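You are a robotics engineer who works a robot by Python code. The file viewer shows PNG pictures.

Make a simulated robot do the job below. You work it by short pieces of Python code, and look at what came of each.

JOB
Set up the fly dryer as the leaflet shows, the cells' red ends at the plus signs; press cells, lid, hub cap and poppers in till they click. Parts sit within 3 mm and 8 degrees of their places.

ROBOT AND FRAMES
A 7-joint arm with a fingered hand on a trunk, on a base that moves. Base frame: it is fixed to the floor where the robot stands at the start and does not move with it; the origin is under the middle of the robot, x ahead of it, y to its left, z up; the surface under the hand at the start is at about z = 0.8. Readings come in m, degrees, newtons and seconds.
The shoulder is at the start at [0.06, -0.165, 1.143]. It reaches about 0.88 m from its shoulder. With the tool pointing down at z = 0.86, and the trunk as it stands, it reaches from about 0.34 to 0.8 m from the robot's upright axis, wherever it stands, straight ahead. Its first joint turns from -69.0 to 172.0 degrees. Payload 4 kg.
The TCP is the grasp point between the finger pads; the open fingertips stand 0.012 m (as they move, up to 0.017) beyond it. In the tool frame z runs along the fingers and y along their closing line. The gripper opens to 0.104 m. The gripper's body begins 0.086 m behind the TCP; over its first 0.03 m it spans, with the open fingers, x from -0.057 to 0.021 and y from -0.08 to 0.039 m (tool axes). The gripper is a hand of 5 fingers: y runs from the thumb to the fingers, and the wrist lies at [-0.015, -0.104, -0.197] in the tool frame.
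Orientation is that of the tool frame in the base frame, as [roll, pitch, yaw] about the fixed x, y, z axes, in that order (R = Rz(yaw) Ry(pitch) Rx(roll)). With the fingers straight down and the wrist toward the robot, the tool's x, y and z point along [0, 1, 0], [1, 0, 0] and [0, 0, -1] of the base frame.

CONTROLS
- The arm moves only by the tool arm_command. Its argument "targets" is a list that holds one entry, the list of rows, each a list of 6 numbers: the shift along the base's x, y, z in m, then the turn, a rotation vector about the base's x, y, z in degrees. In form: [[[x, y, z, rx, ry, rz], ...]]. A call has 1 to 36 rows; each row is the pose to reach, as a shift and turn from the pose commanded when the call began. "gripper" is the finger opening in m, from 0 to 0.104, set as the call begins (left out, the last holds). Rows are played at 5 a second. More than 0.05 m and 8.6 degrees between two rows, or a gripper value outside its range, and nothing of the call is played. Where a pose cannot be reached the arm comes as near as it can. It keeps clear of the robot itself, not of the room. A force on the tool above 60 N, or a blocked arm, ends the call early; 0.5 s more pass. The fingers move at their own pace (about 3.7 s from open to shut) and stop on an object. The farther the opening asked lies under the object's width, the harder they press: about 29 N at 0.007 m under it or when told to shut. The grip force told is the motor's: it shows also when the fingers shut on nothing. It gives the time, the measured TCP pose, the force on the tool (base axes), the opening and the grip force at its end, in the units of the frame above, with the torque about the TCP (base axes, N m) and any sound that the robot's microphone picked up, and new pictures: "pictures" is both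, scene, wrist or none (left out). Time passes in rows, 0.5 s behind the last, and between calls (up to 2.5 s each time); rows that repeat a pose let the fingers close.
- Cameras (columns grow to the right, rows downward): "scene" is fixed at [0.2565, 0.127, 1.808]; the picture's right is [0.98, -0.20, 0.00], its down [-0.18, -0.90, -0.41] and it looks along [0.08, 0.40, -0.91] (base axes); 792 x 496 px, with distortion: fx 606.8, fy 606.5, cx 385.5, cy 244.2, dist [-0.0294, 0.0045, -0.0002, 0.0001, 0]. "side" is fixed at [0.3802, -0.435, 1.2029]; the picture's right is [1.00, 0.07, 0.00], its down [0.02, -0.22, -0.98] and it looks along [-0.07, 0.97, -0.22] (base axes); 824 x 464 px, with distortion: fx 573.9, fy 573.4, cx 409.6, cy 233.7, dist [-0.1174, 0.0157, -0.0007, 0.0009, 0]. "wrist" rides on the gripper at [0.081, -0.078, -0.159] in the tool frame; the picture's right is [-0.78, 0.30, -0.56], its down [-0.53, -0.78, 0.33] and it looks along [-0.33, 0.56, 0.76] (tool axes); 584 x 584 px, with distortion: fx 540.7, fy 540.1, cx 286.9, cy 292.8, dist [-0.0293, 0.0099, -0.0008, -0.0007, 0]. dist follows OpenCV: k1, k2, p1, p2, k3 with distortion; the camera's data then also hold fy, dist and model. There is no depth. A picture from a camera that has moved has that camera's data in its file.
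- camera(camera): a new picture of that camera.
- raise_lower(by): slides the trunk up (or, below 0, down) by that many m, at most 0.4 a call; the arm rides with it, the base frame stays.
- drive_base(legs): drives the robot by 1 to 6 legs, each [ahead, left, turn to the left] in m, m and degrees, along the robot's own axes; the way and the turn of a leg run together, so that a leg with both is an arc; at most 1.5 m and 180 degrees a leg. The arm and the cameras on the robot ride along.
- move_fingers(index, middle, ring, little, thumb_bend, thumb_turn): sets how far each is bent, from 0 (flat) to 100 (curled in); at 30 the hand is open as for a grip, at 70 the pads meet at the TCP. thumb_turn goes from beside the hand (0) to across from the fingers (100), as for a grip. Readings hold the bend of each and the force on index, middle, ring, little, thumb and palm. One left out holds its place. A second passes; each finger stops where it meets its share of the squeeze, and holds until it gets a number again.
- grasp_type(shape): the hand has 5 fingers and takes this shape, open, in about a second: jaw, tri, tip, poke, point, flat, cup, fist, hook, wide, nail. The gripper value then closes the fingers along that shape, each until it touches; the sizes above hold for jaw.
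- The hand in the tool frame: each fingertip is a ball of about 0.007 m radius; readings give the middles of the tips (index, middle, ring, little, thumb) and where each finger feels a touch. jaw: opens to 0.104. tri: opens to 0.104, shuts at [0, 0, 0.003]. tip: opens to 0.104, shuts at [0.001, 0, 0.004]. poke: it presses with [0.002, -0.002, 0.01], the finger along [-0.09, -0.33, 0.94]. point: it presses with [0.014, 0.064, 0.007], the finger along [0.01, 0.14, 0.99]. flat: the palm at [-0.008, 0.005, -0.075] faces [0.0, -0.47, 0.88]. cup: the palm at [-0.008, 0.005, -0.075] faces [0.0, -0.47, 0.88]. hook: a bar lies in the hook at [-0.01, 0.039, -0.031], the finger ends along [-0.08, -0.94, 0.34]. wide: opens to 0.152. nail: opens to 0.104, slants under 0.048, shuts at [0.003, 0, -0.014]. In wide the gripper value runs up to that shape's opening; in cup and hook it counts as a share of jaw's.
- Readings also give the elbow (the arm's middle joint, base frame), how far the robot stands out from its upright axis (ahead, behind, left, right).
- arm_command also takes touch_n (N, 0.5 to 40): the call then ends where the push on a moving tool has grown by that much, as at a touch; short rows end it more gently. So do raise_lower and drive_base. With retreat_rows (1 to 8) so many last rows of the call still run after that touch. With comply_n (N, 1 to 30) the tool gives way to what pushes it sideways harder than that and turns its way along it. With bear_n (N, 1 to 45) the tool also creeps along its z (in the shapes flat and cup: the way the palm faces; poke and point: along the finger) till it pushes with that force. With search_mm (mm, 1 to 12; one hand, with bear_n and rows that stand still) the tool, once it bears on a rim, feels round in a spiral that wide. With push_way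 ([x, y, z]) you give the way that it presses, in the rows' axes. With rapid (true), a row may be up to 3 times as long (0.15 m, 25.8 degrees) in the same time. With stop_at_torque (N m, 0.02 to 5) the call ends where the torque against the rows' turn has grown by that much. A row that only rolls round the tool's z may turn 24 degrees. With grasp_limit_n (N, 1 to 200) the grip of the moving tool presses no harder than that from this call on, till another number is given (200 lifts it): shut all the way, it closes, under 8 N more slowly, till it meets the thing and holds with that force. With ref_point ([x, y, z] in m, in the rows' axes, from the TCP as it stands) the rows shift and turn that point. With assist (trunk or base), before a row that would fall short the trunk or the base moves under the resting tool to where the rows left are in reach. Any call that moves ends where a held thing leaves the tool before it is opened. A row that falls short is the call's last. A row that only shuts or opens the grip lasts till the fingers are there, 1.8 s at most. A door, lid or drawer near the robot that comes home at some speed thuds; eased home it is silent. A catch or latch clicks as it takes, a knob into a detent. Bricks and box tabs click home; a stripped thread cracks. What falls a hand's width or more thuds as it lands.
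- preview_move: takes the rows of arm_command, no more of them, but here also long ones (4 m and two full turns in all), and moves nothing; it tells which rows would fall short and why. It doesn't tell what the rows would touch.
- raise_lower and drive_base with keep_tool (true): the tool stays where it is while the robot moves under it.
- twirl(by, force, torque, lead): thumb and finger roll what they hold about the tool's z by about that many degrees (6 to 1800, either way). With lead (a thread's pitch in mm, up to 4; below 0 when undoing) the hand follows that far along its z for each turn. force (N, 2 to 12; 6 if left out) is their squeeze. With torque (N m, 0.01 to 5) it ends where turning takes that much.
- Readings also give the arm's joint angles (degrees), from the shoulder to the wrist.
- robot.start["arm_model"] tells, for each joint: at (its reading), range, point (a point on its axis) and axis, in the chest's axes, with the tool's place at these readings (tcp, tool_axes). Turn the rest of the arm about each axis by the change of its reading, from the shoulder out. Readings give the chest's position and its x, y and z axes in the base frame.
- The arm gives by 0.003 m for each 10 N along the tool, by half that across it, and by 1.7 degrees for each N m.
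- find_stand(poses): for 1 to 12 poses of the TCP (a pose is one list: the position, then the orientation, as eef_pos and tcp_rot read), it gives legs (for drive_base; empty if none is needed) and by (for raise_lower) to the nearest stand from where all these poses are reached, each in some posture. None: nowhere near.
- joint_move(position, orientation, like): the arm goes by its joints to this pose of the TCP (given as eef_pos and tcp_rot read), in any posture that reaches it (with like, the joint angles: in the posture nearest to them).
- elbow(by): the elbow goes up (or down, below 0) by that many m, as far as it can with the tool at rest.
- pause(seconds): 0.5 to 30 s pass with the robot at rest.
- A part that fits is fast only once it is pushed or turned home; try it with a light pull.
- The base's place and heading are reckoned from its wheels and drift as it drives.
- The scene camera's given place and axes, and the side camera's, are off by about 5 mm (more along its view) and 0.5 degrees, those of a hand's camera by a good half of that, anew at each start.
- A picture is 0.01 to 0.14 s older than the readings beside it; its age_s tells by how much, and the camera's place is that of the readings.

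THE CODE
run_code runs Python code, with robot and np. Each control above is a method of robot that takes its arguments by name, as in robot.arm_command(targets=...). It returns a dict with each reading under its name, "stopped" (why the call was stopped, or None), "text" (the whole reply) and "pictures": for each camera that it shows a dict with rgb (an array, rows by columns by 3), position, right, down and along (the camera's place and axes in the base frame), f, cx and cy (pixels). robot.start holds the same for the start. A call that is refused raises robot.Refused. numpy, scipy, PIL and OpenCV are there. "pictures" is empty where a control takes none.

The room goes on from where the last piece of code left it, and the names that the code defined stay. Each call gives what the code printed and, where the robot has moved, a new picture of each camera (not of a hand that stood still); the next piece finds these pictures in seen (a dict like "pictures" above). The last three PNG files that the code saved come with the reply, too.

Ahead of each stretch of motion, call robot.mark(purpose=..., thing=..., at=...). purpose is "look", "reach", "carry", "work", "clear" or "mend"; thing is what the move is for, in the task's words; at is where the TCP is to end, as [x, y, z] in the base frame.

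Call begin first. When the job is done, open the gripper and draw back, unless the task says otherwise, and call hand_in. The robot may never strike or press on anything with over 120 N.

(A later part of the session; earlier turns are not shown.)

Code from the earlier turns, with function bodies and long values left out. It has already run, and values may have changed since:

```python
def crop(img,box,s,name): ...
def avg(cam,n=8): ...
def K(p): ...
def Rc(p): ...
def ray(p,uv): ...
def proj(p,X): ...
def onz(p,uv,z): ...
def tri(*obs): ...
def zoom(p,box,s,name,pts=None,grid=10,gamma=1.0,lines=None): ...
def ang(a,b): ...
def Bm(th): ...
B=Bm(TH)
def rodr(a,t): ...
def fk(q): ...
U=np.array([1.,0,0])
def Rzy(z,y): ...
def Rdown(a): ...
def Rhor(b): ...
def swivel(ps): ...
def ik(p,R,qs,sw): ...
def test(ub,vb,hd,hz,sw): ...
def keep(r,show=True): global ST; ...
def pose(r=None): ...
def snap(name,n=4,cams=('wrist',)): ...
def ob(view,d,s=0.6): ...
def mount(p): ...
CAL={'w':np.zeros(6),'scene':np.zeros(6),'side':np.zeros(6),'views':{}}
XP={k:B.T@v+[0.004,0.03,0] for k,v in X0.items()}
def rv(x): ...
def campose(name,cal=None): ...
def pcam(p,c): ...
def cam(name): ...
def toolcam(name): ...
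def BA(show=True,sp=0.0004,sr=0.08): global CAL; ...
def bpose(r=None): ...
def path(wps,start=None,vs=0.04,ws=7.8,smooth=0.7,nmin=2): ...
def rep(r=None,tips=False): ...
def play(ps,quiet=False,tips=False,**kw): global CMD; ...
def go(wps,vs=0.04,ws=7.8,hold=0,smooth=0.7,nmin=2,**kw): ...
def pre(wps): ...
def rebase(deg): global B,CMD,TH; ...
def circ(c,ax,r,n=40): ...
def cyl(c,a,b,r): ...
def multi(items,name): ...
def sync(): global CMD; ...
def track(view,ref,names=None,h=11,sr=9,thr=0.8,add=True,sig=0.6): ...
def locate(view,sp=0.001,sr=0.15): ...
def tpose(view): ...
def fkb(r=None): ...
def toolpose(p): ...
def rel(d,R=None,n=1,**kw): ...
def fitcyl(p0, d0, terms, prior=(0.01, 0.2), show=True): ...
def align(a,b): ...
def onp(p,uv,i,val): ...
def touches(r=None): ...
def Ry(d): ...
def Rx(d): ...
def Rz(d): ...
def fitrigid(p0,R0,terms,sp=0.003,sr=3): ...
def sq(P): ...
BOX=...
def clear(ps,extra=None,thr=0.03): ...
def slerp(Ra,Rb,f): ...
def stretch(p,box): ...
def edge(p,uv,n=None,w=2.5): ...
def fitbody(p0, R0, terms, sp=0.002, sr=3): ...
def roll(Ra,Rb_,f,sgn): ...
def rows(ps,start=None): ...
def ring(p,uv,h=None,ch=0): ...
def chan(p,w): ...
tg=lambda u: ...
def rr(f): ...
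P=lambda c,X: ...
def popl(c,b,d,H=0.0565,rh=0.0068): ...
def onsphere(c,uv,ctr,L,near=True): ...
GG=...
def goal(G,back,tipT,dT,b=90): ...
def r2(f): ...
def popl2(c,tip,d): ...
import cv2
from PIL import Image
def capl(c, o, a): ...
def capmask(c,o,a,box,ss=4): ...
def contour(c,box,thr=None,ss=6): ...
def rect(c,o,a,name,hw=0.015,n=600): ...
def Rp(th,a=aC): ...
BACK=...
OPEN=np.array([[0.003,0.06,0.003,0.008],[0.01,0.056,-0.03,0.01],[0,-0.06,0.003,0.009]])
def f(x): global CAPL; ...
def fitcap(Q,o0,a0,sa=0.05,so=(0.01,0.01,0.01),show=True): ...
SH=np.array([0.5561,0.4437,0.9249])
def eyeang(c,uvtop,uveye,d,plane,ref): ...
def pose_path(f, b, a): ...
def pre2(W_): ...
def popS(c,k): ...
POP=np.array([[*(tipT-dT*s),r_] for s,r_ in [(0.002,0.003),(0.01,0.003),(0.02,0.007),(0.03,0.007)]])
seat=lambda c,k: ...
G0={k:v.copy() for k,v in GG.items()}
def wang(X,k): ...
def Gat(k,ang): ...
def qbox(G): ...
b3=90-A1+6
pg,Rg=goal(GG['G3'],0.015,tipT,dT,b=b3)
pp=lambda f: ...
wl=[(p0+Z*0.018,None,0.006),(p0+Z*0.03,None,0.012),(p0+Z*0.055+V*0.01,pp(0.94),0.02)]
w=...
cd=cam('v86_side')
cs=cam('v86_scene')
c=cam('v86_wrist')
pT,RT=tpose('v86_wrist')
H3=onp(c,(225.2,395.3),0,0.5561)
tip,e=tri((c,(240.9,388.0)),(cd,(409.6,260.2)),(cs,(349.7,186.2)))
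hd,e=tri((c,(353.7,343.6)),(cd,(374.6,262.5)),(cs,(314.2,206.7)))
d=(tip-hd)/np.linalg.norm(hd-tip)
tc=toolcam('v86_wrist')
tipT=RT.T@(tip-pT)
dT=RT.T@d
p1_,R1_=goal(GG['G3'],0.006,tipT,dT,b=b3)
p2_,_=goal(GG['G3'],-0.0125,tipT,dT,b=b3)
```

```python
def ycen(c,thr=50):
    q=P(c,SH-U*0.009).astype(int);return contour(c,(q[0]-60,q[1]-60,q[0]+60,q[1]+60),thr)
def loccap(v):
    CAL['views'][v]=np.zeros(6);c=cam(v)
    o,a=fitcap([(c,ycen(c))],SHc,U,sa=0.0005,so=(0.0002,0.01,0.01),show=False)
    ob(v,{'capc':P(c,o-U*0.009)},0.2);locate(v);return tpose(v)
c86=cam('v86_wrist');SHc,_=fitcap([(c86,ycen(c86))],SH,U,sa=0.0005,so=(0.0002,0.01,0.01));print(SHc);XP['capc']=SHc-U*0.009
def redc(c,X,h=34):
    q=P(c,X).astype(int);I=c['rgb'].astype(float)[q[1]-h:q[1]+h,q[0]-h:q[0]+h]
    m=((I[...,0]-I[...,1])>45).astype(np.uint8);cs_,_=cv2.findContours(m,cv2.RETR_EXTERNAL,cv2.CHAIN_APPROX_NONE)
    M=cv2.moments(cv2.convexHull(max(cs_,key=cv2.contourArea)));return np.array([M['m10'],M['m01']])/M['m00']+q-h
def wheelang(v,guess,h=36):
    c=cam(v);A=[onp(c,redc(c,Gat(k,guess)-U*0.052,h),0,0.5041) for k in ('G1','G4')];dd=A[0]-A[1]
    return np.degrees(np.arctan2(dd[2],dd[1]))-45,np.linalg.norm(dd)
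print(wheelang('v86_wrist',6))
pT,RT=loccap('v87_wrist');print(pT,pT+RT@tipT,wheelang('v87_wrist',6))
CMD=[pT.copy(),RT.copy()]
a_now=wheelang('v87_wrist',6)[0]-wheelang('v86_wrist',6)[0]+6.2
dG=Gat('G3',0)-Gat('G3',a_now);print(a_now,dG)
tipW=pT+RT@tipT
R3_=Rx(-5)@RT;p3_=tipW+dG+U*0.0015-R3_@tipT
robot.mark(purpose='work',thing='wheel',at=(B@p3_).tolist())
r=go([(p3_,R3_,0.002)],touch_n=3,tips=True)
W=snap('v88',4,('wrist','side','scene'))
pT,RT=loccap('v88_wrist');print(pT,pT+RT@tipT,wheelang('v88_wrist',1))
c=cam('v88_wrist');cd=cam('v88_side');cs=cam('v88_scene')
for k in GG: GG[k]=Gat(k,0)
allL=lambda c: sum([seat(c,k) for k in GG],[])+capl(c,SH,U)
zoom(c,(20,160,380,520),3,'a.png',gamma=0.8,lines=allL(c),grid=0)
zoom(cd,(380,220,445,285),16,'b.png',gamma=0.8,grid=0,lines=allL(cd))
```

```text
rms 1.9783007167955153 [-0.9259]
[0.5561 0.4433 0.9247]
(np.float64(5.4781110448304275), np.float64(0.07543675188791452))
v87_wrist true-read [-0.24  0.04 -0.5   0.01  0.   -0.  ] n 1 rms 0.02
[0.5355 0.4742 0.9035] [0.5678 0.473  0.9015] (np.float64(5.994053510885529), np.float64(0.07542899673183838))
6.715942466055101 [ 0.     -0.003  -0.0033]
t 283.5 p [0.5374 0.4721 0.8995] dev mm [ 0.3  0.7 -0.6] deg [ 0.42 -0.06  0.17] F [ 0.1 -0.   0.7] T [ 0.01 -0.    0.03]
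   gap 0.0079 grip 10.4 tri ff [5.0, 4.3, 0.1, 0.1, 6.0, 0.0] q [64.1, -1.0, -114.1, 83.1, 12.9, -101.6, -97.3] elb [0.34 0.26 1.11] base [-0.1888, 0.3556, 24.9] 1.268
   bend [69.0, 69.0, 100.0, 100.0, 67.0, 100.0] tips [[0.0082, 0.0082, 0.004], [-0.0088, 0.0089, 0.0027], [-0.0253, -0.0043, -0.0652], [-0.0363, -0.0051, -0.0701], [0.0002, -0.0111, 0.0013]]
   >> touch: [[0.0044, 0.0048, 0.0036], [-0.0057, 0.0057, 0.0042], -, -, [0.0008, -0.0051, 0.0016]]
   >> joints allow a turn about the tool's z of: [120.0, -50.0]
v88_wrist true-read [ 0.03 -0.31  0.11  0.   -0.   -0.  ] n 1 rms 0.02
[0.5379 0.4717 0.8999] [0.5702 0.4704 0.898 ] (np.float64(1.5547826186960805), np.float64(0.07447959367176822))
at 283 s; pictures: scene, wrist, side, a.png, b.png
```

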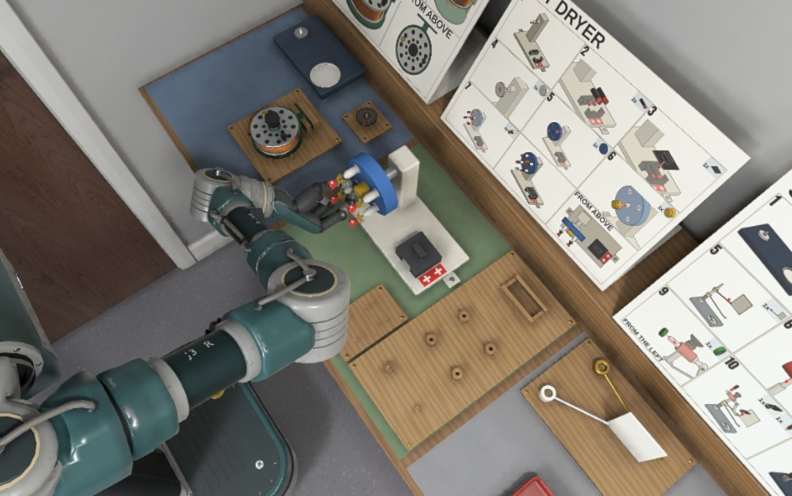

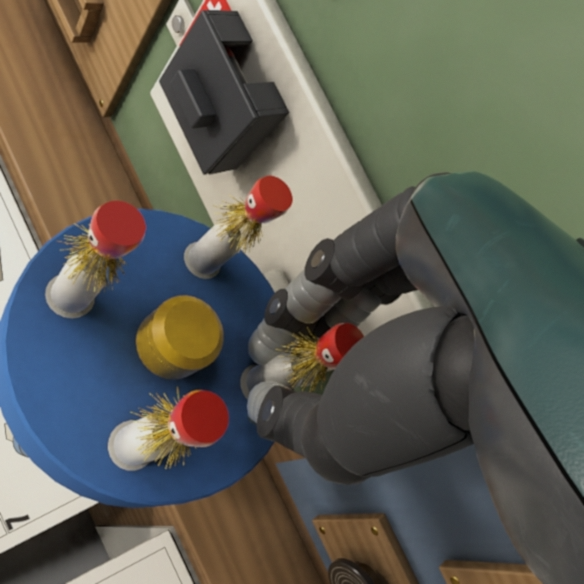

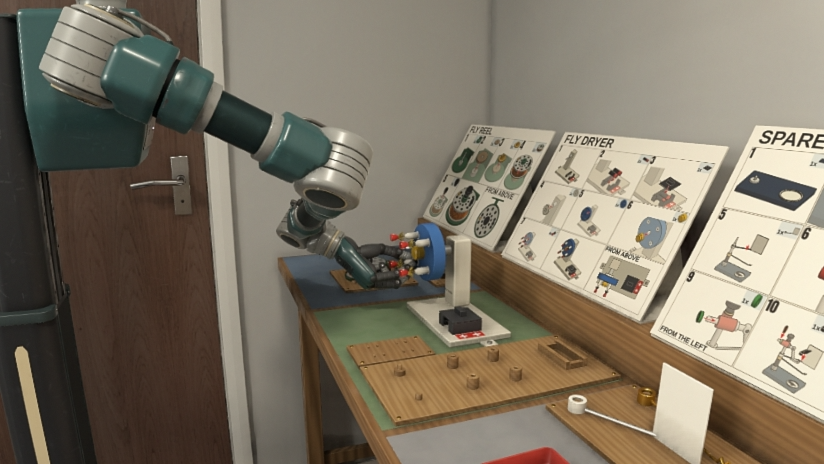

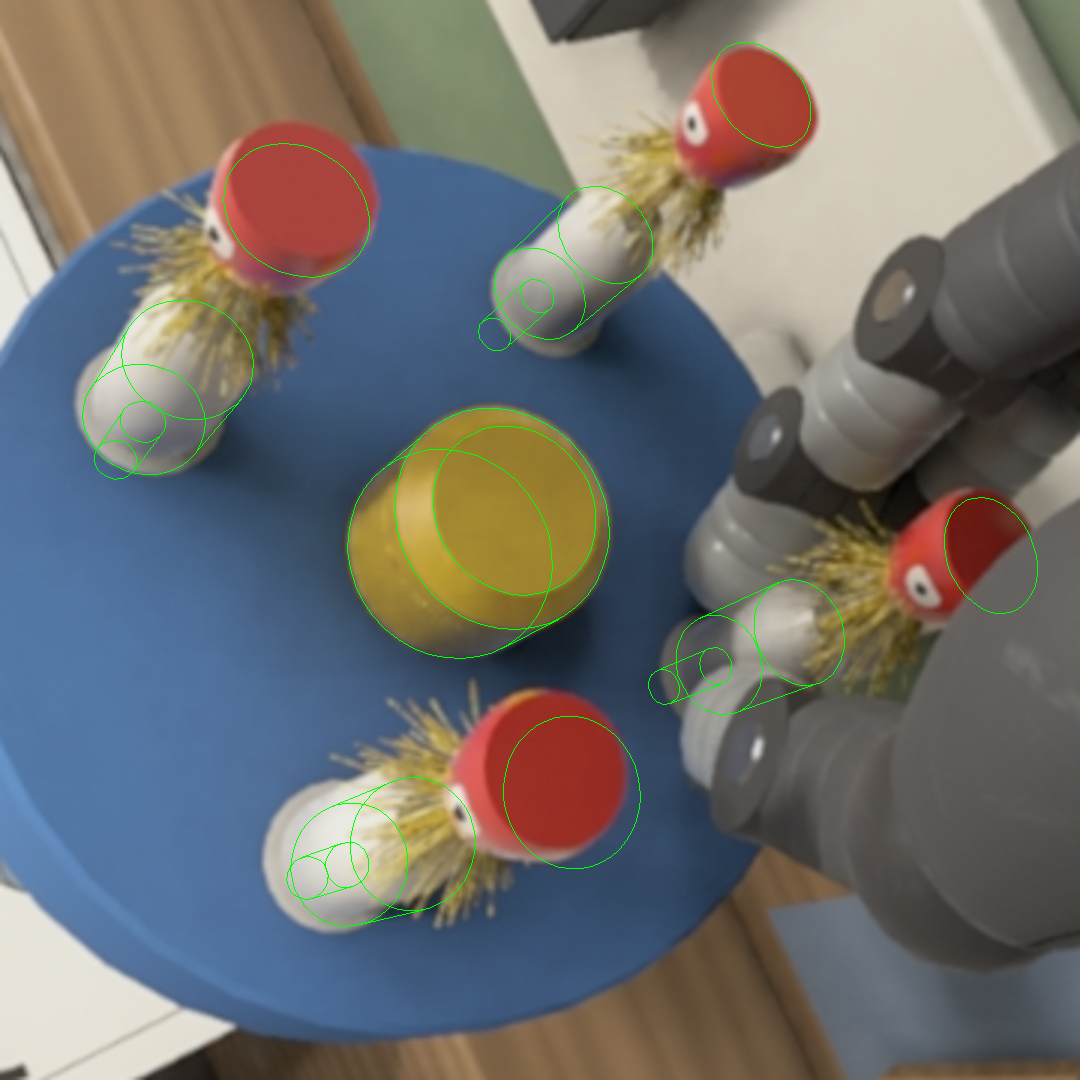

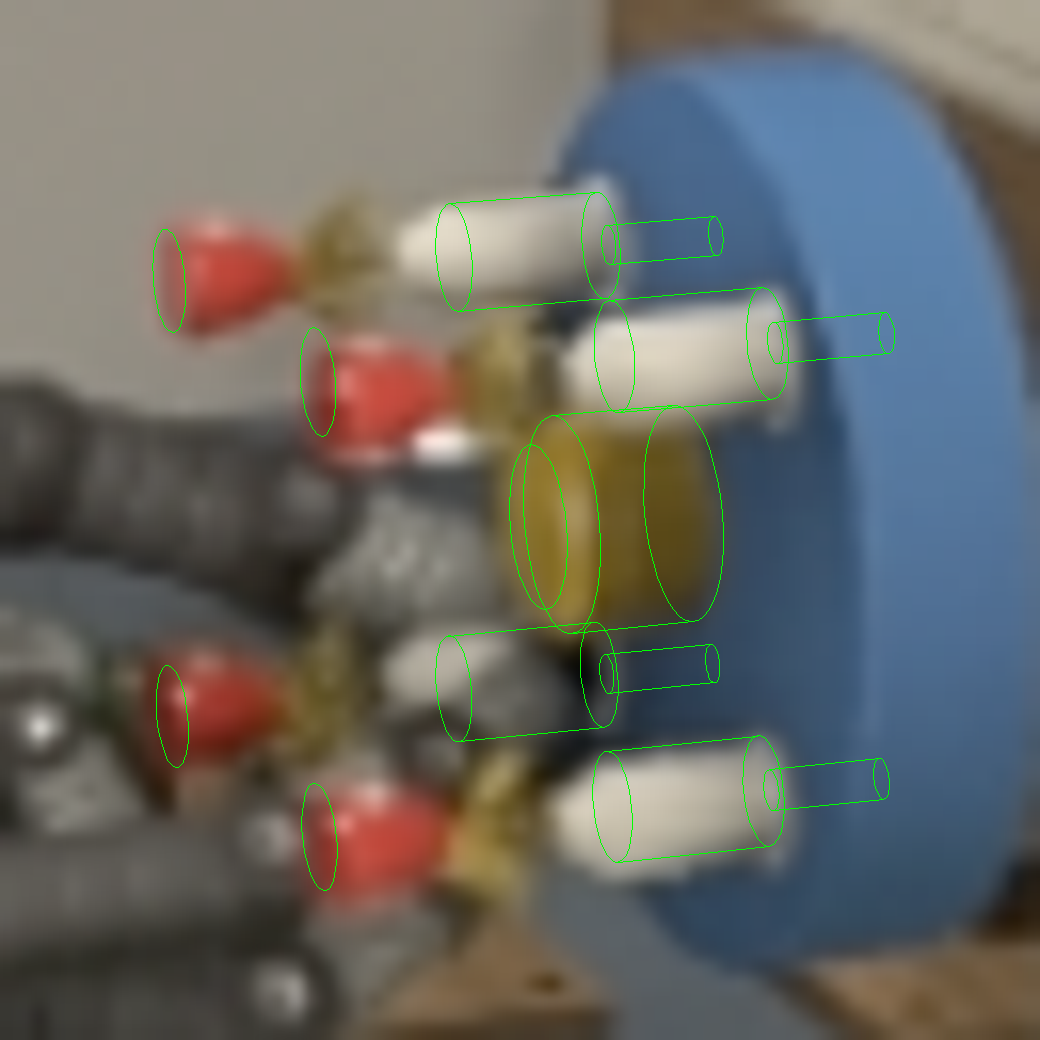

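```python
CMD=[pT.copy(),RT.copy()]
robot.mark(purpose='work',thing='popper',at=(B@(CMD[0]+U*0.003)).tolist())
r=go([(CMD[0]+np.array([0.0012,-0.0009,-0.0005]),None),(CMD[0]+np.array([0.0066,-0.0009,-0.0005]),None,0.0013)],tips=True)
W=snap('v89',4,('wrist','side','scene'))
pT,RT=loccap('v89_wrist');print(pT,pT+RT@tipT,wheelang('v89_wrist',1))
c=cam('v89_wrist');cd=cam('v89_side');cs=cam('v89_scene')
zoom(c,(20,160,380,520),3,'a.png',gamma=0.8,lines=allL(c),grid=0)
zoom(cd,(380,220,445,285),16,'b.png',gamma=0.8,grid=0,lines=allL(cd))
```

```text
t 285.0 p [0.5408 0.4702 0.8986] dev mm [-3.7 -0.6 -0.8] deg [0.05 0.04 0.17] F [-3.5  1.1 -1. ] T [ 0.01 -0.    0.  ]
   gap 0.0082 grip 10.0 tri ff [3.7, 4.5, 0.1, 0.0, 8.5, 0.0] q [64.2, -1.0, -114.1, 82.3, 12.9, -100.7, -97.6] elb [0.34 0.26 1.11] base [-0.1889, 0.3556, 24.9] 1.2693
   bend [70.0, 69.0, 100.0, 100.0, 67.0, 100.0] tips [[0.0088, 0.0085, 0.0031], [-0.0088, 0.0089, 0.0027], [-0.0253, -0.0043, -0.0652], [-0.0363, -0.0051, -0.0701], [-0.0004, -0.0097, 0.0025]]
   >> touch: [[0.0048, 0.0053, 0.0037], [-0.0054, 0.0055, 0.0021], -, -, [0.0003, -0.0049, 0.0018]]
   >> joints allow a turn about the tool's z of: [120.0, -60.0]
   >> heard: snap
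v89_wrist true-read [ 0.22  0.36  0.37 -0.01  0.    0.  ] n 1 rms 0.03
[0.5414 0.4714 0.8988] [0.5737 0.4702 0.8968] (np.float64(-0.6605685260032175), np.float64(0.07471487965731781))
at 285 s; pictures: scene, wrist, side, a.png, b.png
```

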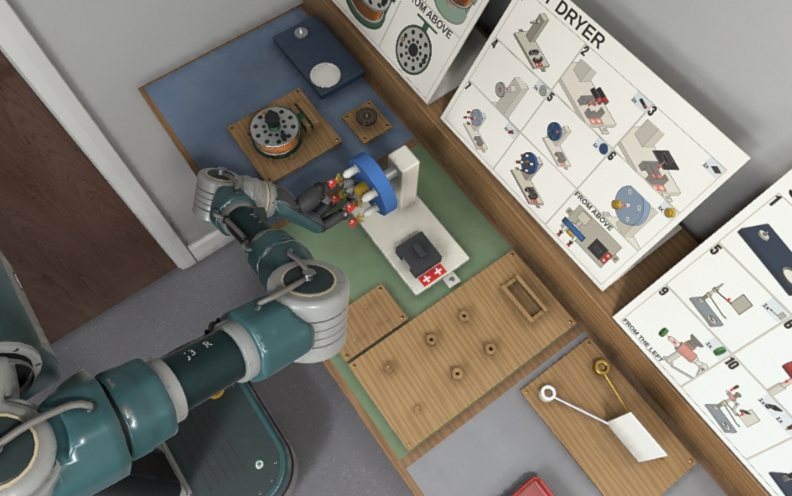

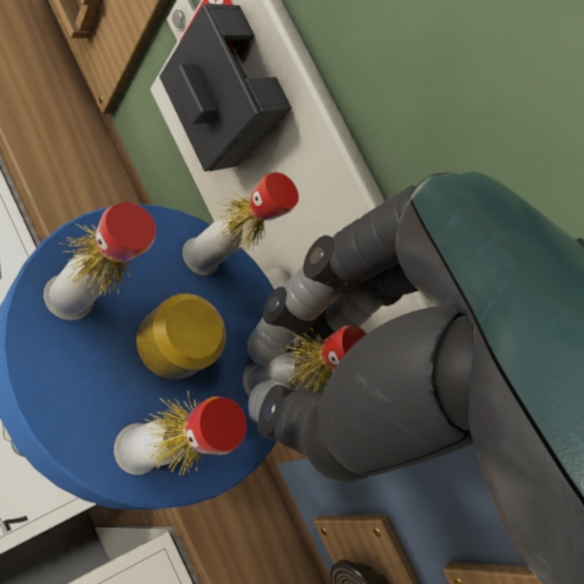

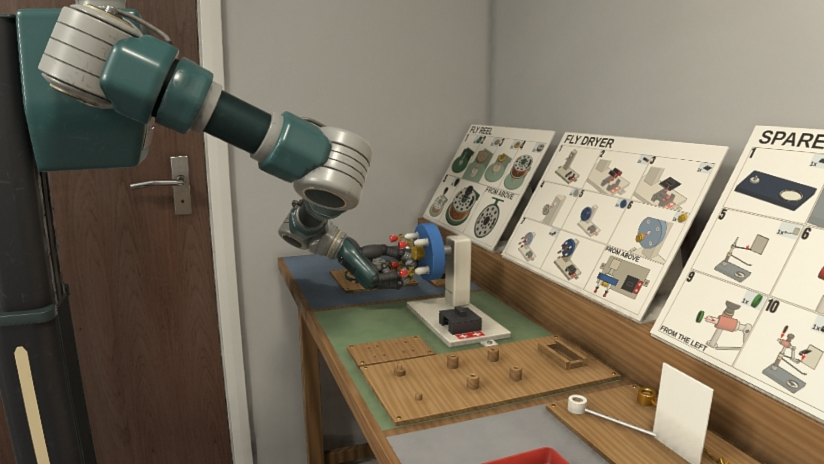

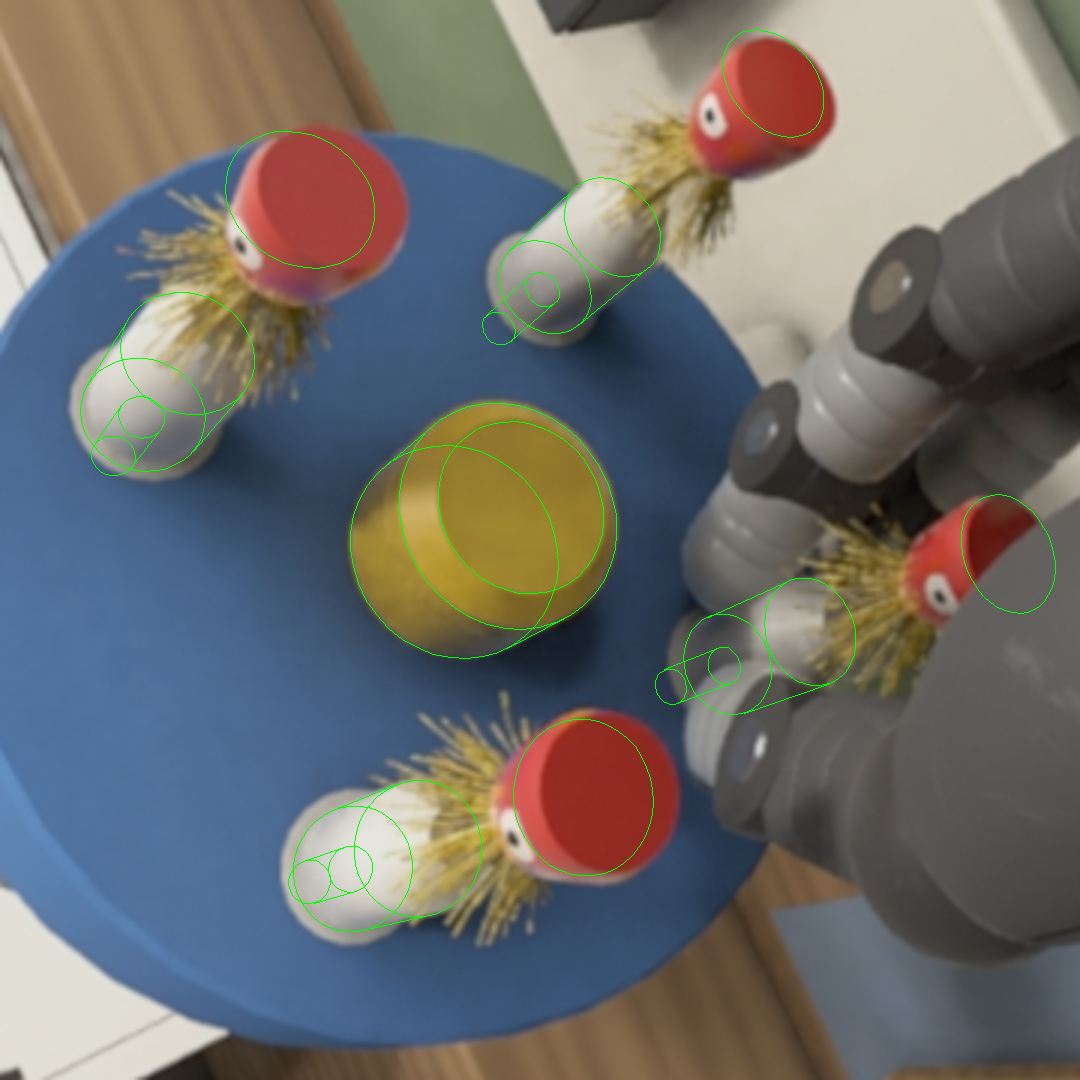

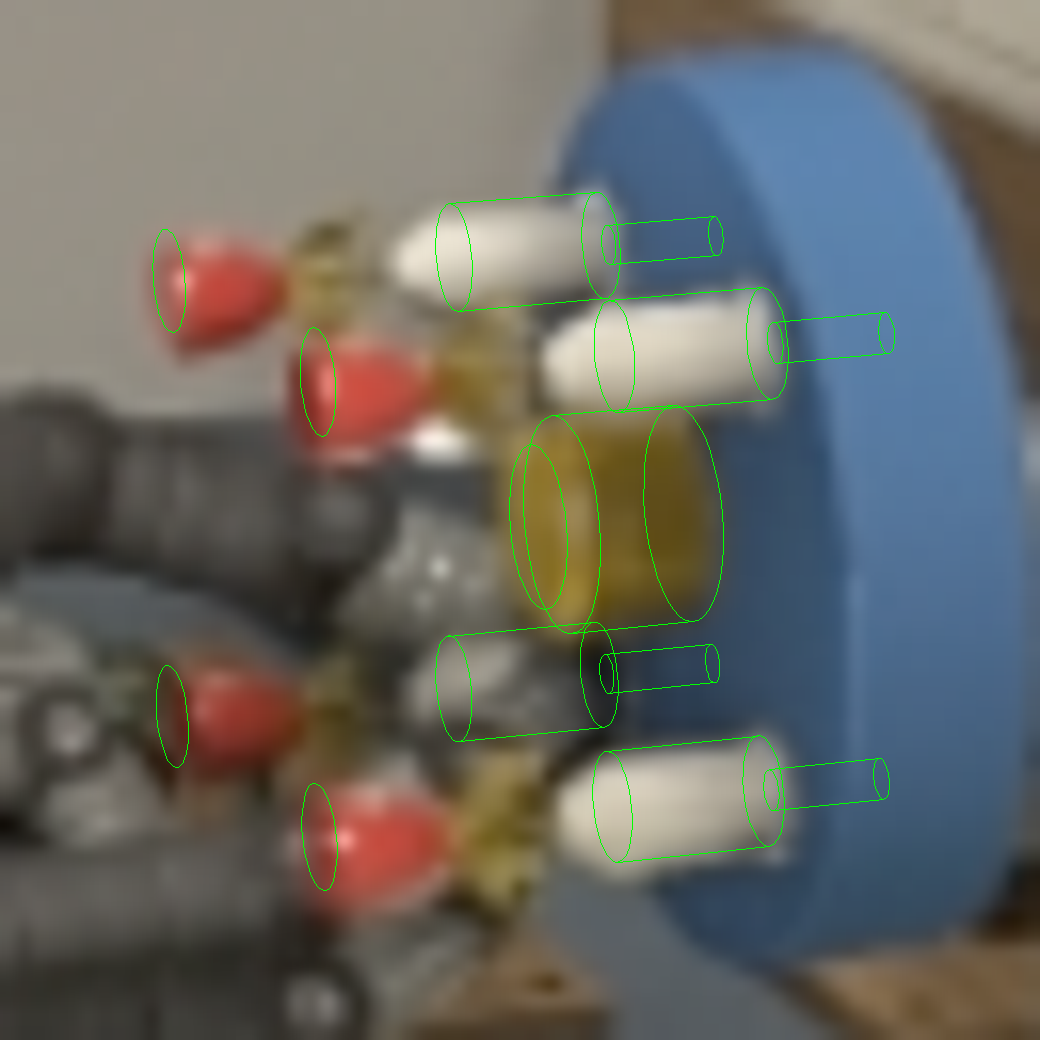

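```python
for k,n in (('G1','q1'),('G2','q2'),('G4','q4')): BOX[n]=qbox(GG[k])
tgt=np.array([0.47,0.4716,0.8985])
clear(path([(tgt,None,0.02)]),BACK);pre([(tgt,None,0.02)])
robot.mark(purpose='clear',thing='popper',at=(B@tgt).tolist())
r=go([(CMD[0]-U*0.0025,None)],gripper=0.029,tips=True)
assert ST['grasp_force']<1
r=go([(CMD[0]+[-0.012,0.0005,0],None,0.008),(tgt,None,0.02)],tips=True)
W=snap('v90',8,('wrist','side','scene'))
c=cam('v90_wrist');cd=cam('v90_side');cs=cam('v90_scene')
track('v90_wrist','v86_wrist',names=['tabR'],h=8);locate('v90_wrist');c=cam('v90_wrist')
print(wheelang('v90_wrist',0,28))
zoom(c,(0,220,300,520),4,'a.png',gamma=0.8,lines=allL(c),grid=0)
zoom(cd,(380,220,445,285),16,'b.png',gamma=0.8,grid=0,lines=allL(cd))
```

```text
clearance (m,row,sphere): {'shaft': (0.0257, 0, 0), 'wheel2': (0.0063, 0, 1), 'cap2': (0.0207, 0, 0), 'q4': (0.011, 0, 3), 'q1': (0.0087, 0, 12)} rows 6
6 every row is in reach
fingertips at the last pose, as now bent (base frame): [[0.233, 0.615, 0.898], [0.227, 0.628, 0.886], [0.157, 0.618, 0.886], [0.147, 0.625, 0.879], [0.224, 0.632, 0.906]]
t 285.9 p [0.5425 0.4699 0.8993] dev mm [ 0.5 -0.9 -0.1] deg [ 0.05 -0.04 -0.17] F [-0.9  0.1 -0.1] T [ 0.01  0.   -0.01]
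   gap 0.0142 grip 0.0 tri ff [0.0, 0.1, 0.0, 0.0, 0.1, 0.0] q [64.3, -0.9, -114.1, 82.6, 12.9, -100.9, -97.5] elb [0.34 0.26 1.11] base [-0.1887, 0.3556, 24.9] 1.2664
   bend [67.0, 66.0, 100.0, 100.0, 65.0, 100.0] tips [[0.0087, 0.0119, 0.0029], [-0.0092, 0.0134, 0.003], [-0.025, -0.0051, -0.0646], [-0.0363, -0.0051, -0.0701], [-0.0018, -0.0136, 0.0021]]
   >> joints allow a turn about the tool's z of: [120.0, -60.0]
t 287.7 p [0.4684 0.4713 0.8984] dev mm [-1.6 -0.3 -0.1] deg [ 0.05 -0.04  0.13] F [ 0.9 -0.1 -0.4] T [ 0.03 -0.    0.  ]
   gap 0.0296 grip 0.1 tri ff [0.1, 0.0, 0.0, 0.0, 0.1, 0.0] q [60.9, -1.0, -116.0, 92.4, 11.2, -111.6, -93.1] elb [0.34 0.26 1.1 ] base [-0.1888, 0.3556, 24.9] 1.2664
   bend [58.0, 58.0, 95.0, 96.0, 58.0, 100.0] tips [[0.0082, 0.0223, 0.0039], [-0.0093, 0.0216, 0.0041], [-0.025, -0.0069, -0.0544], [-0.0369, -0.0078, -0.0622], [-0.0005, -0.0217, 0.0037]]
   >> joints allow a turn about the tool's z of: [280.0, -30.0]
tabR [1.  0.8] 0.93; 
v90_wrist true-read [-0.06 -0.42  0.3  -0.04 -0.01 -0.03] n 1 rms 0.13
(np.float64(-0.5598023929287521), np.float64(0.07546744526437993))
at 288 s; pictures: scene, wrist, side, a.png, b.png
```

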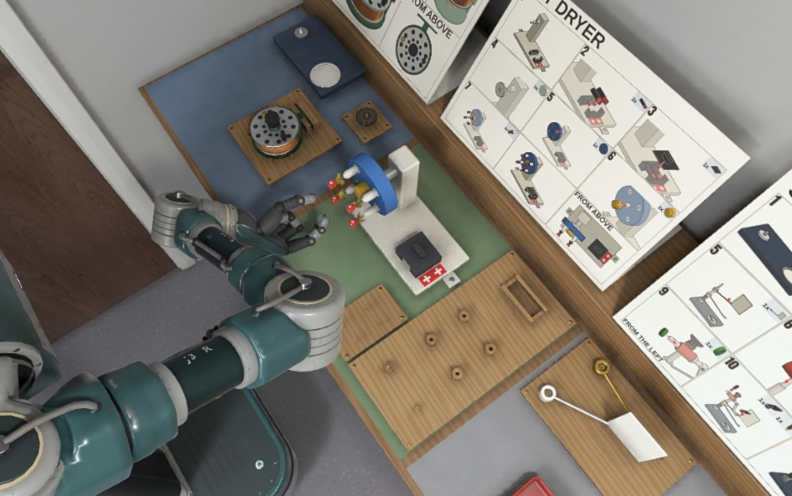

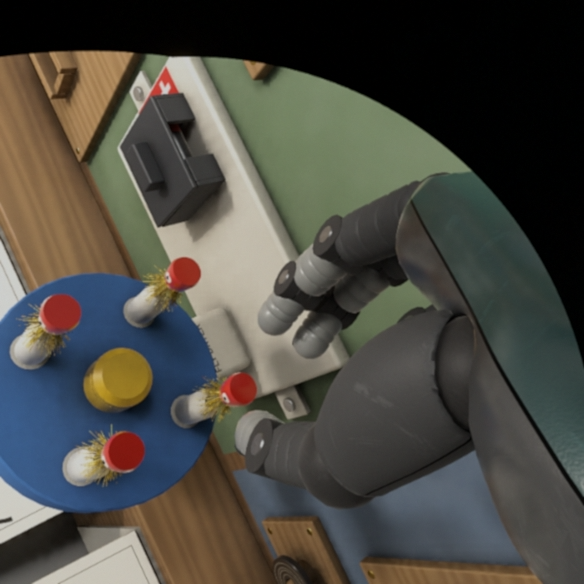

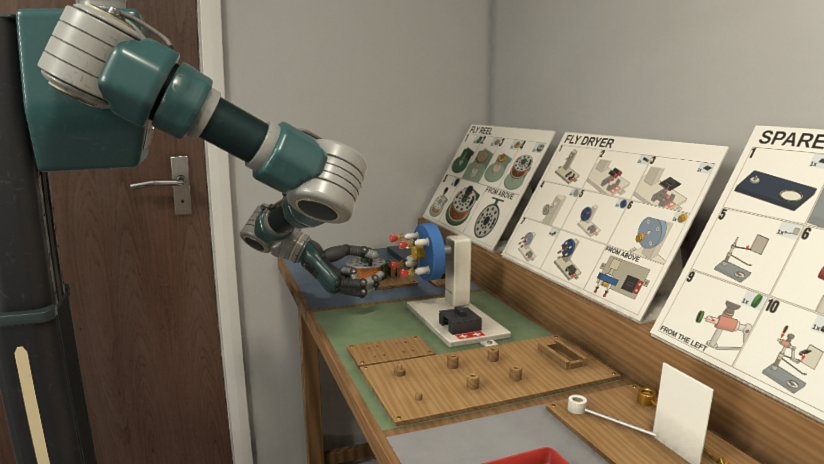

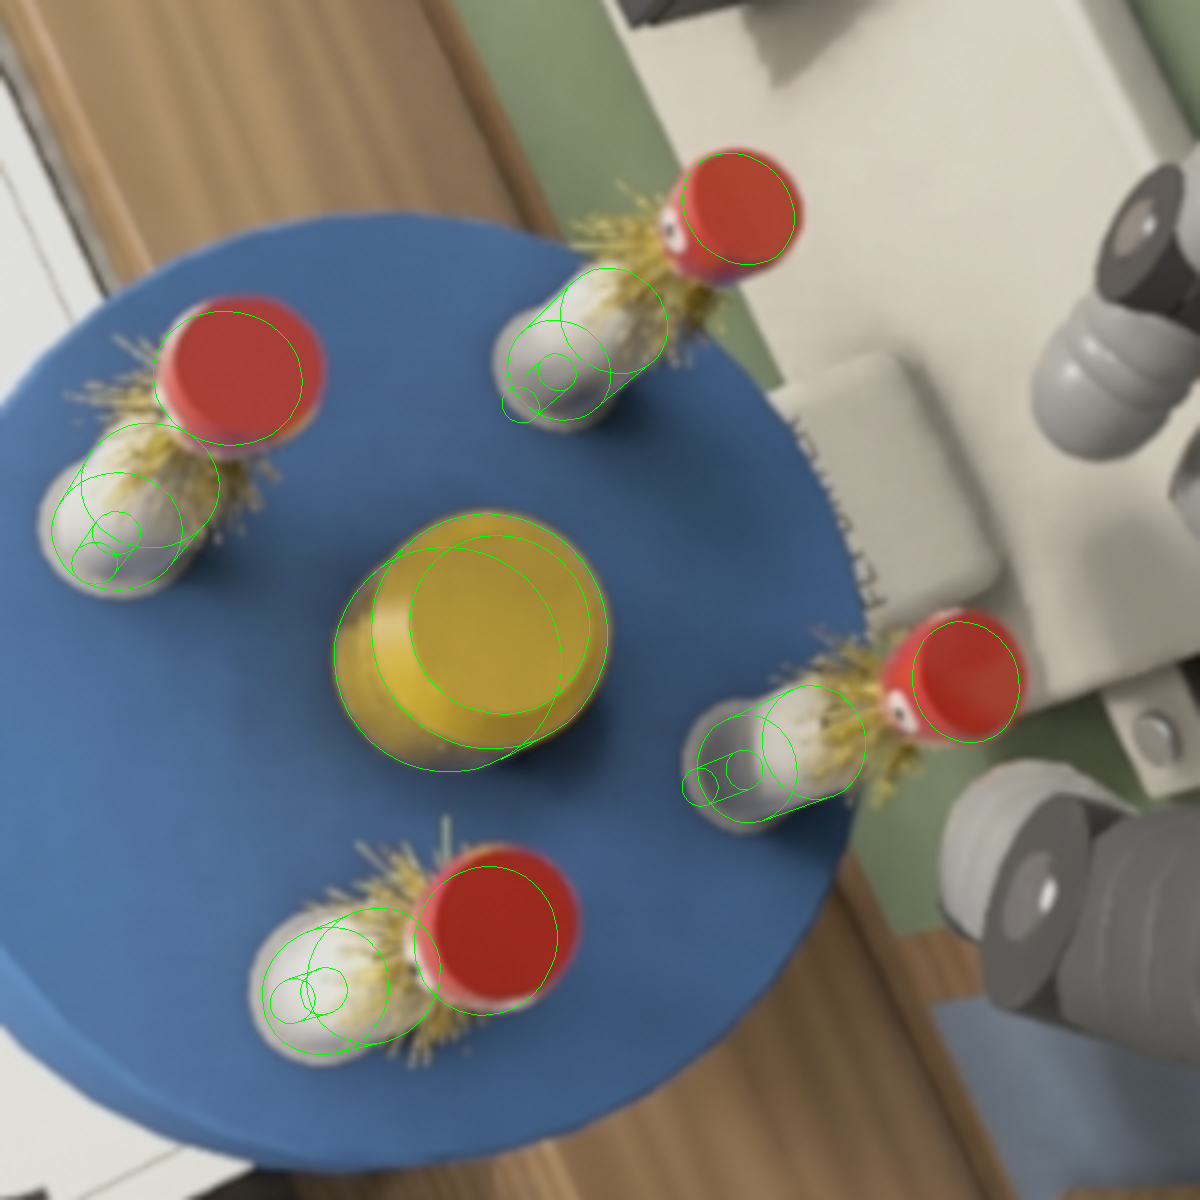

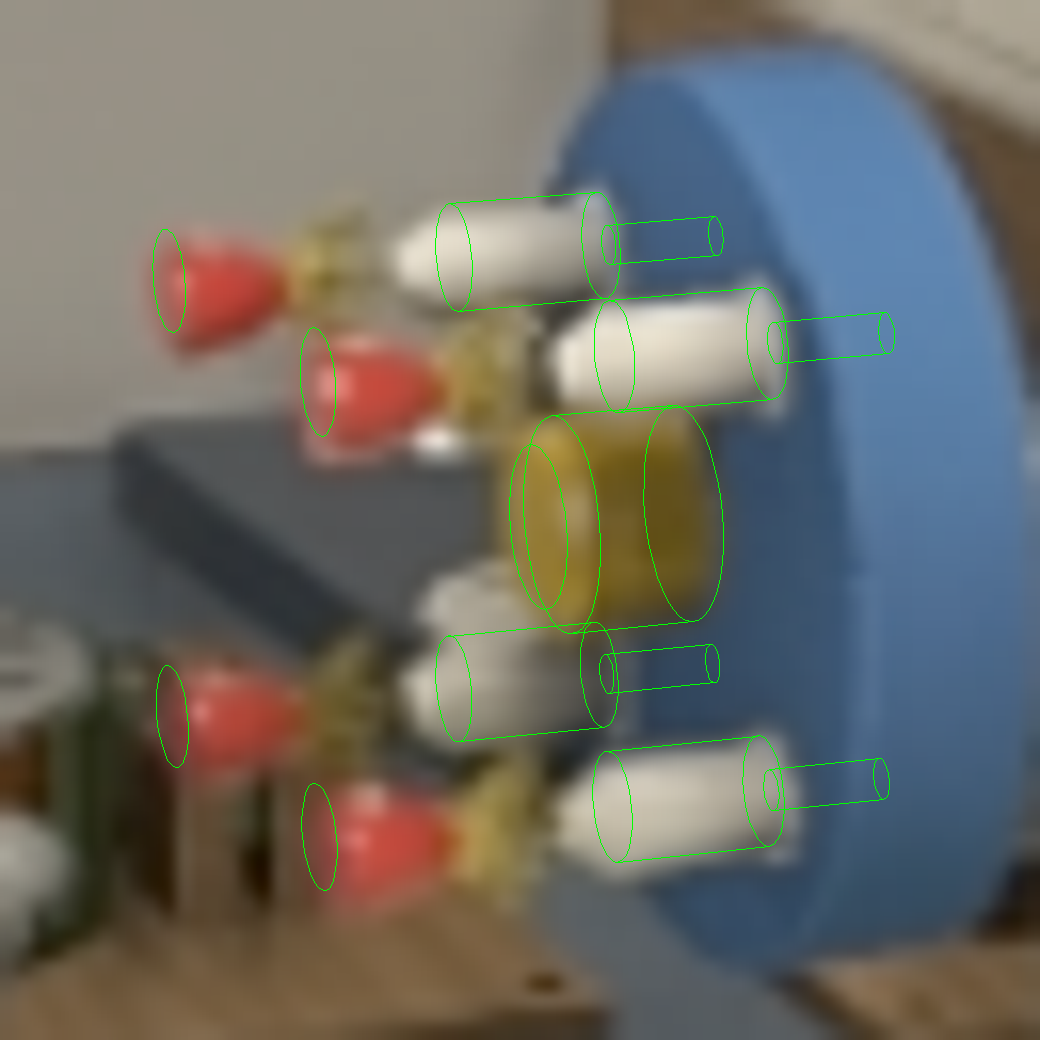

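```python
CMD=list(tpose('v90_wrist'));BOX['q3']=qbox(GG['G3'])
Rf=pose_path(0.15,85,0);pf=np.array([0.425,0.43,0.965])
w=[(CMD[0]+np.array([-0.015,-0.008,0.015]),slerp(CMD[1],Rf,0.4)),(pf,Rf)]
clear(path(w),np.vstack([BACK,OPEN]));pre(w)
robot.mark(purpose='clear',thing='fly dryer',at=(B@pf).tolist())
r=go(w,gripper=0.104,tips=True)
W=snap('v91',10,('wrist','side','scene'))
c=cam('v91_wrist');cd=cam('v91_side');cs=cam('v91_scene')
zoom(cd,(375,205,525,355),7,'b.png',gamma=0.85,grid=0)
zoom(cs,(315,135,480,300),6,'c.png',gamma=0.85,grid=0)
```

```text
clearance (m,row,sphere): {'q4': (0.0297, 0, 0), 'q1': (0.0271, 0, 2), 'q3': (0.0239, 0, 1)} rows 9
9 every row is in reach
fingertips at the last pose, as now bent (base frame): [[0.205, 0.567, 0.941], [0.203, 0.584, 0.946], [0.146, 0.582, 0.983], [0.138, 0.592, 0.988], [0.208, 0.564, 0.986]]
t 289.9 p [0.4254 0.4295 0.9653] dev mm [ 0.4 -0.5  0.3] deg [-0.26 -0.15  0.17] F [ 0.  -0.4 -0.9] T [-0.02 -0.    0.  ]
   gap 0.1021 grip 0.1 tri ff [0.0, 0.0, 0.0, 0.0, 0.1, 0.0] q [54.6, 16.8, -96.3, 122.4, 3.3, -107.1, -60.1] elb [0.31 0.15 1.07] base [-0.1888, 0.3556, 24.9] 1.2679
   bend [30.0, 30.0, 95.0, 96.0, 30.0, 97.0] tips [[0.0087, 0.0583, 0.0031], [-0.0092, 0.0599, 0.0036], [-0.025, -0.0069, -0.0544], [-0.0369, -0.0078, -0.0622], [0.0, -0.0605, 0.0017]]
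   >> joints allow a turn about the tool's z of: [250.0, -80.0]
at 290 s; pictures: scene, wrist, side, b.png, c.png
```

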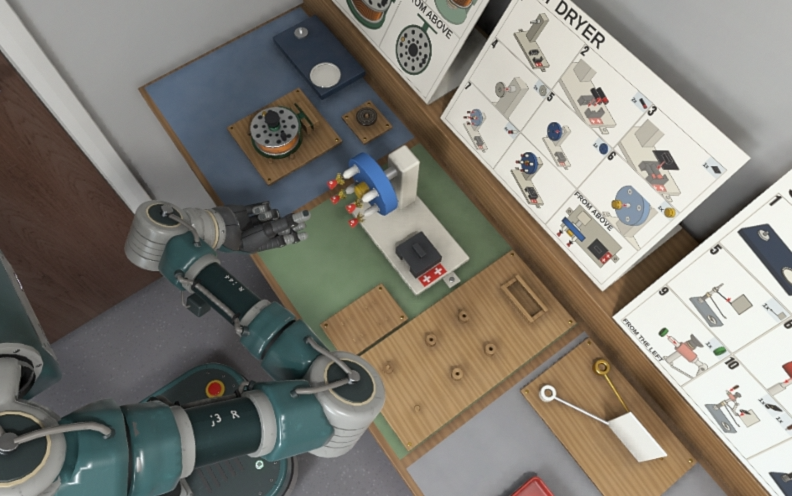

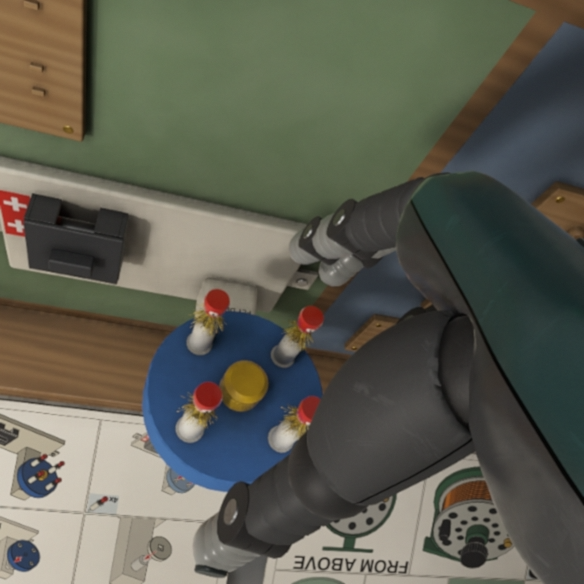

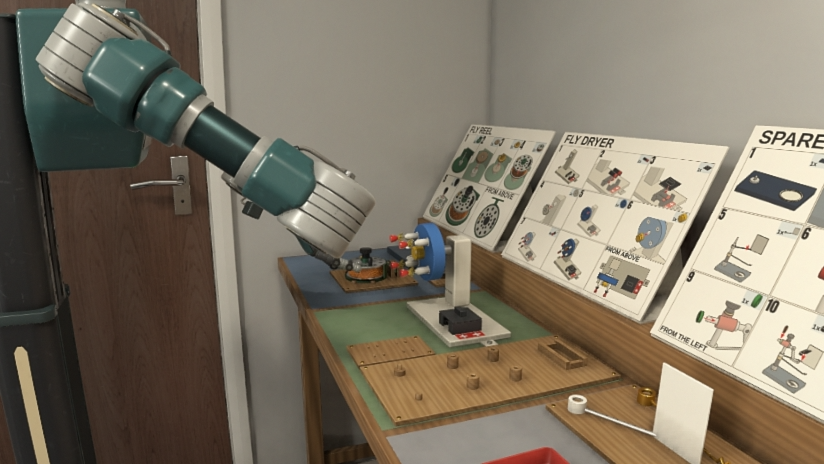

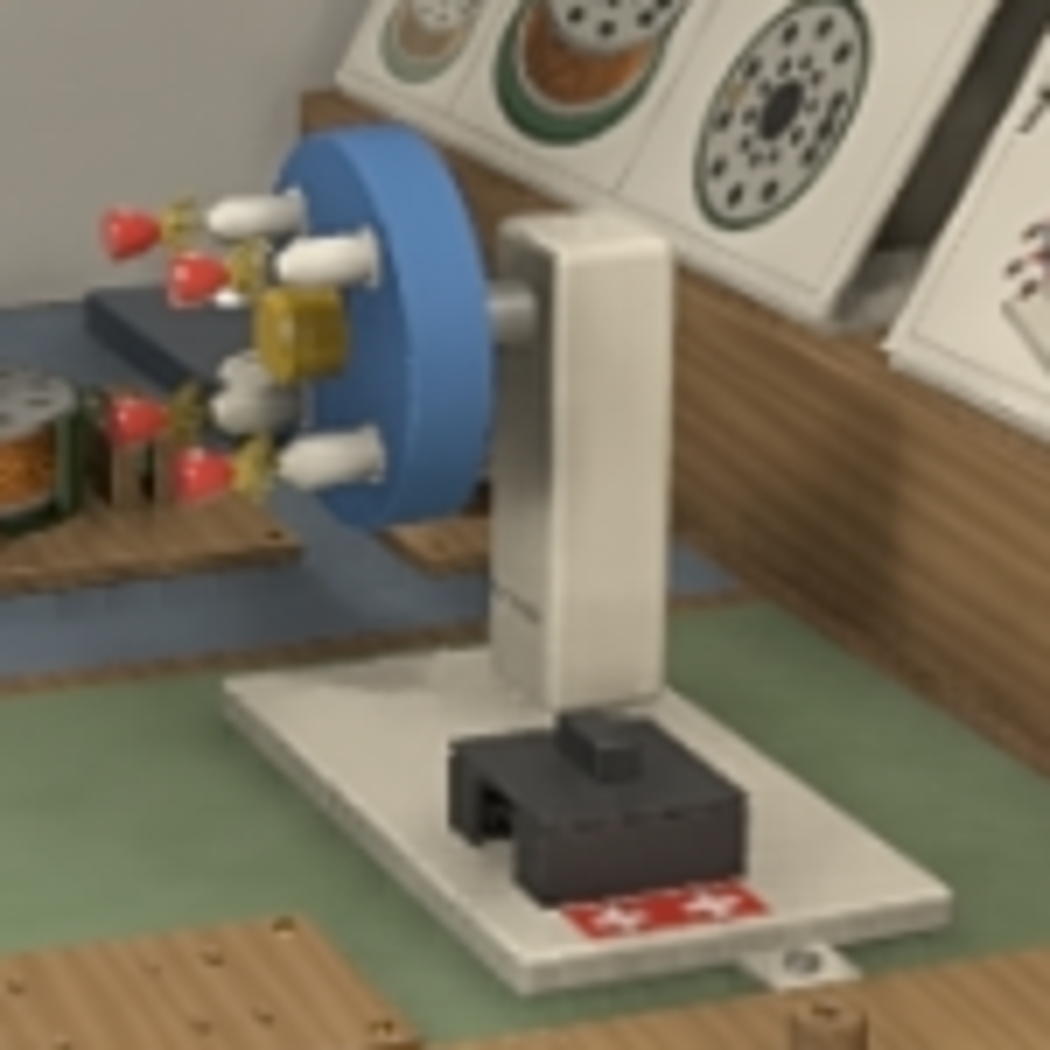

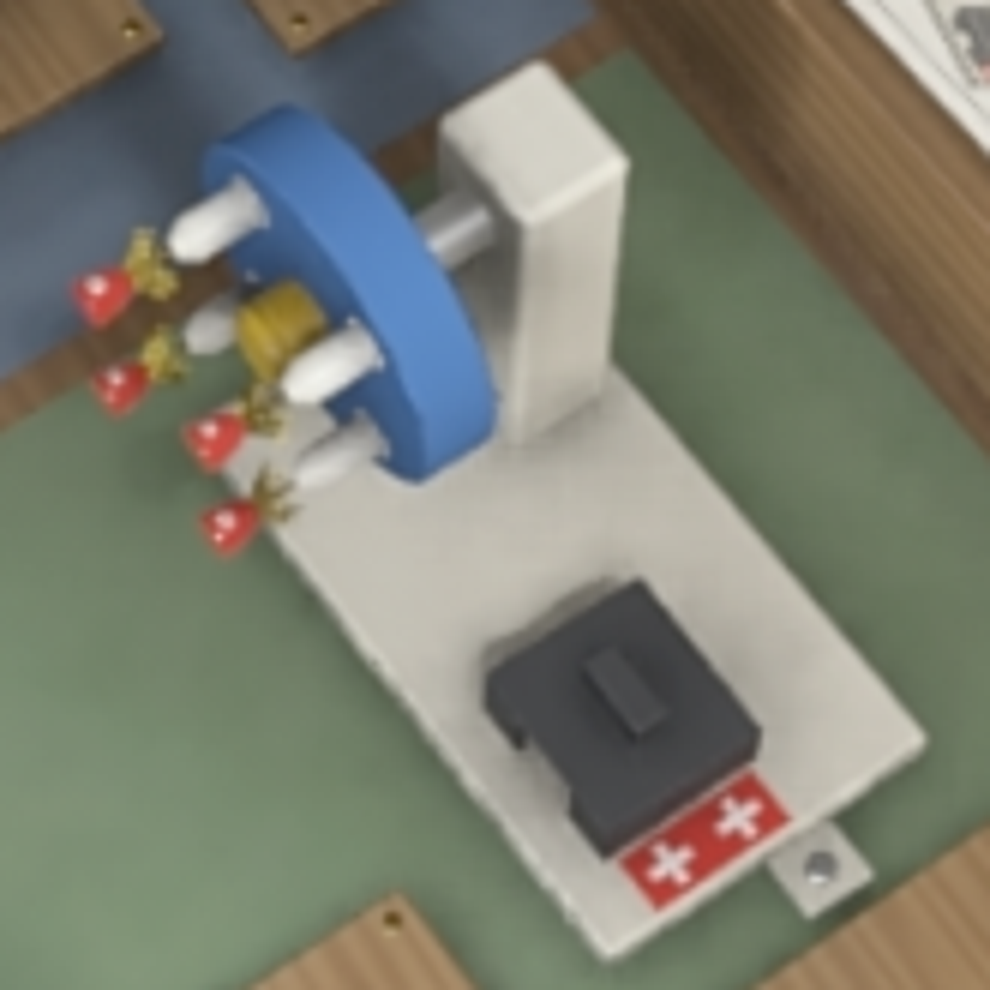

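```python
c90=cam('v90_wrist')
tops={'G4':(186.3,271.0),'G2':(61.9,310.3),'G3':(243.0,387.5),'G1':(126.6,450.0)}
eyes={'G4':(166.9,277.3),'G3':(224.4,398.3)}
for k in GG:
    Xn=GG[k]-U*0.0487
    X,e=tri((c90,redc(c90,Xn,28)),(cd,redc(cd,Xn,6)),(cs,redc(cs,Xn,7)))
    h=onp(c90,tops[k],0,0.5006)
    print(k,'head blob off mm',np.round((X-Xn)*1e3,1),' head top off mm',np.round((h-GG[k])[1:]*1e3,1),'tilt',round(np.degrees(np.linalg.norm((h-GG[k])[1:])/0.068),1))
print('cap',fitcap([(c90,ycen(c90)),(cam('v82_wrist'),ycen(cam('v82_wrist')))],SH,U,sa=0.02)[0]-SH)
print('wheel angle',wheelang('v90_wrist',0,28)[0]+0.7)
A=robot.start['pictures']['scene']['rgb'].astype(float);Bq=cs['rgb'].astype(float)
Image.fromarray(np.vstack([A,Bq]).astype(np.uint8)).save('a.png')
zoom(cam('v83_wrist'),(470,0,584,160),7,'b.png',grid=0)
```

```text
G2 head blob off mm [-0.7 -1.2 -2.2]  head top off mm [-0.6 -2.2] tilt 1.9
G4 head blob off mm [ 0.5 -0.8 -2.4]  head top off mm [ 0. -1.] tilt 0.8
G1 head blob off mm [-0.4 -0.7 -2.5]  head top off mm [-0.5 -2.3] tilt 2.0
G3 head blob off mm [ 0.8 -0.6 -2.4]  head top off mm [-0.5 -1.3] tilt 1.2
rms 11.419339834620846 [-0.0603  6.0565]
cap [ 0.0052 -0.002  -0.0013]
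wheel angle 0.14019760707124784
at 290 s; pictures: a.png, b.png
```

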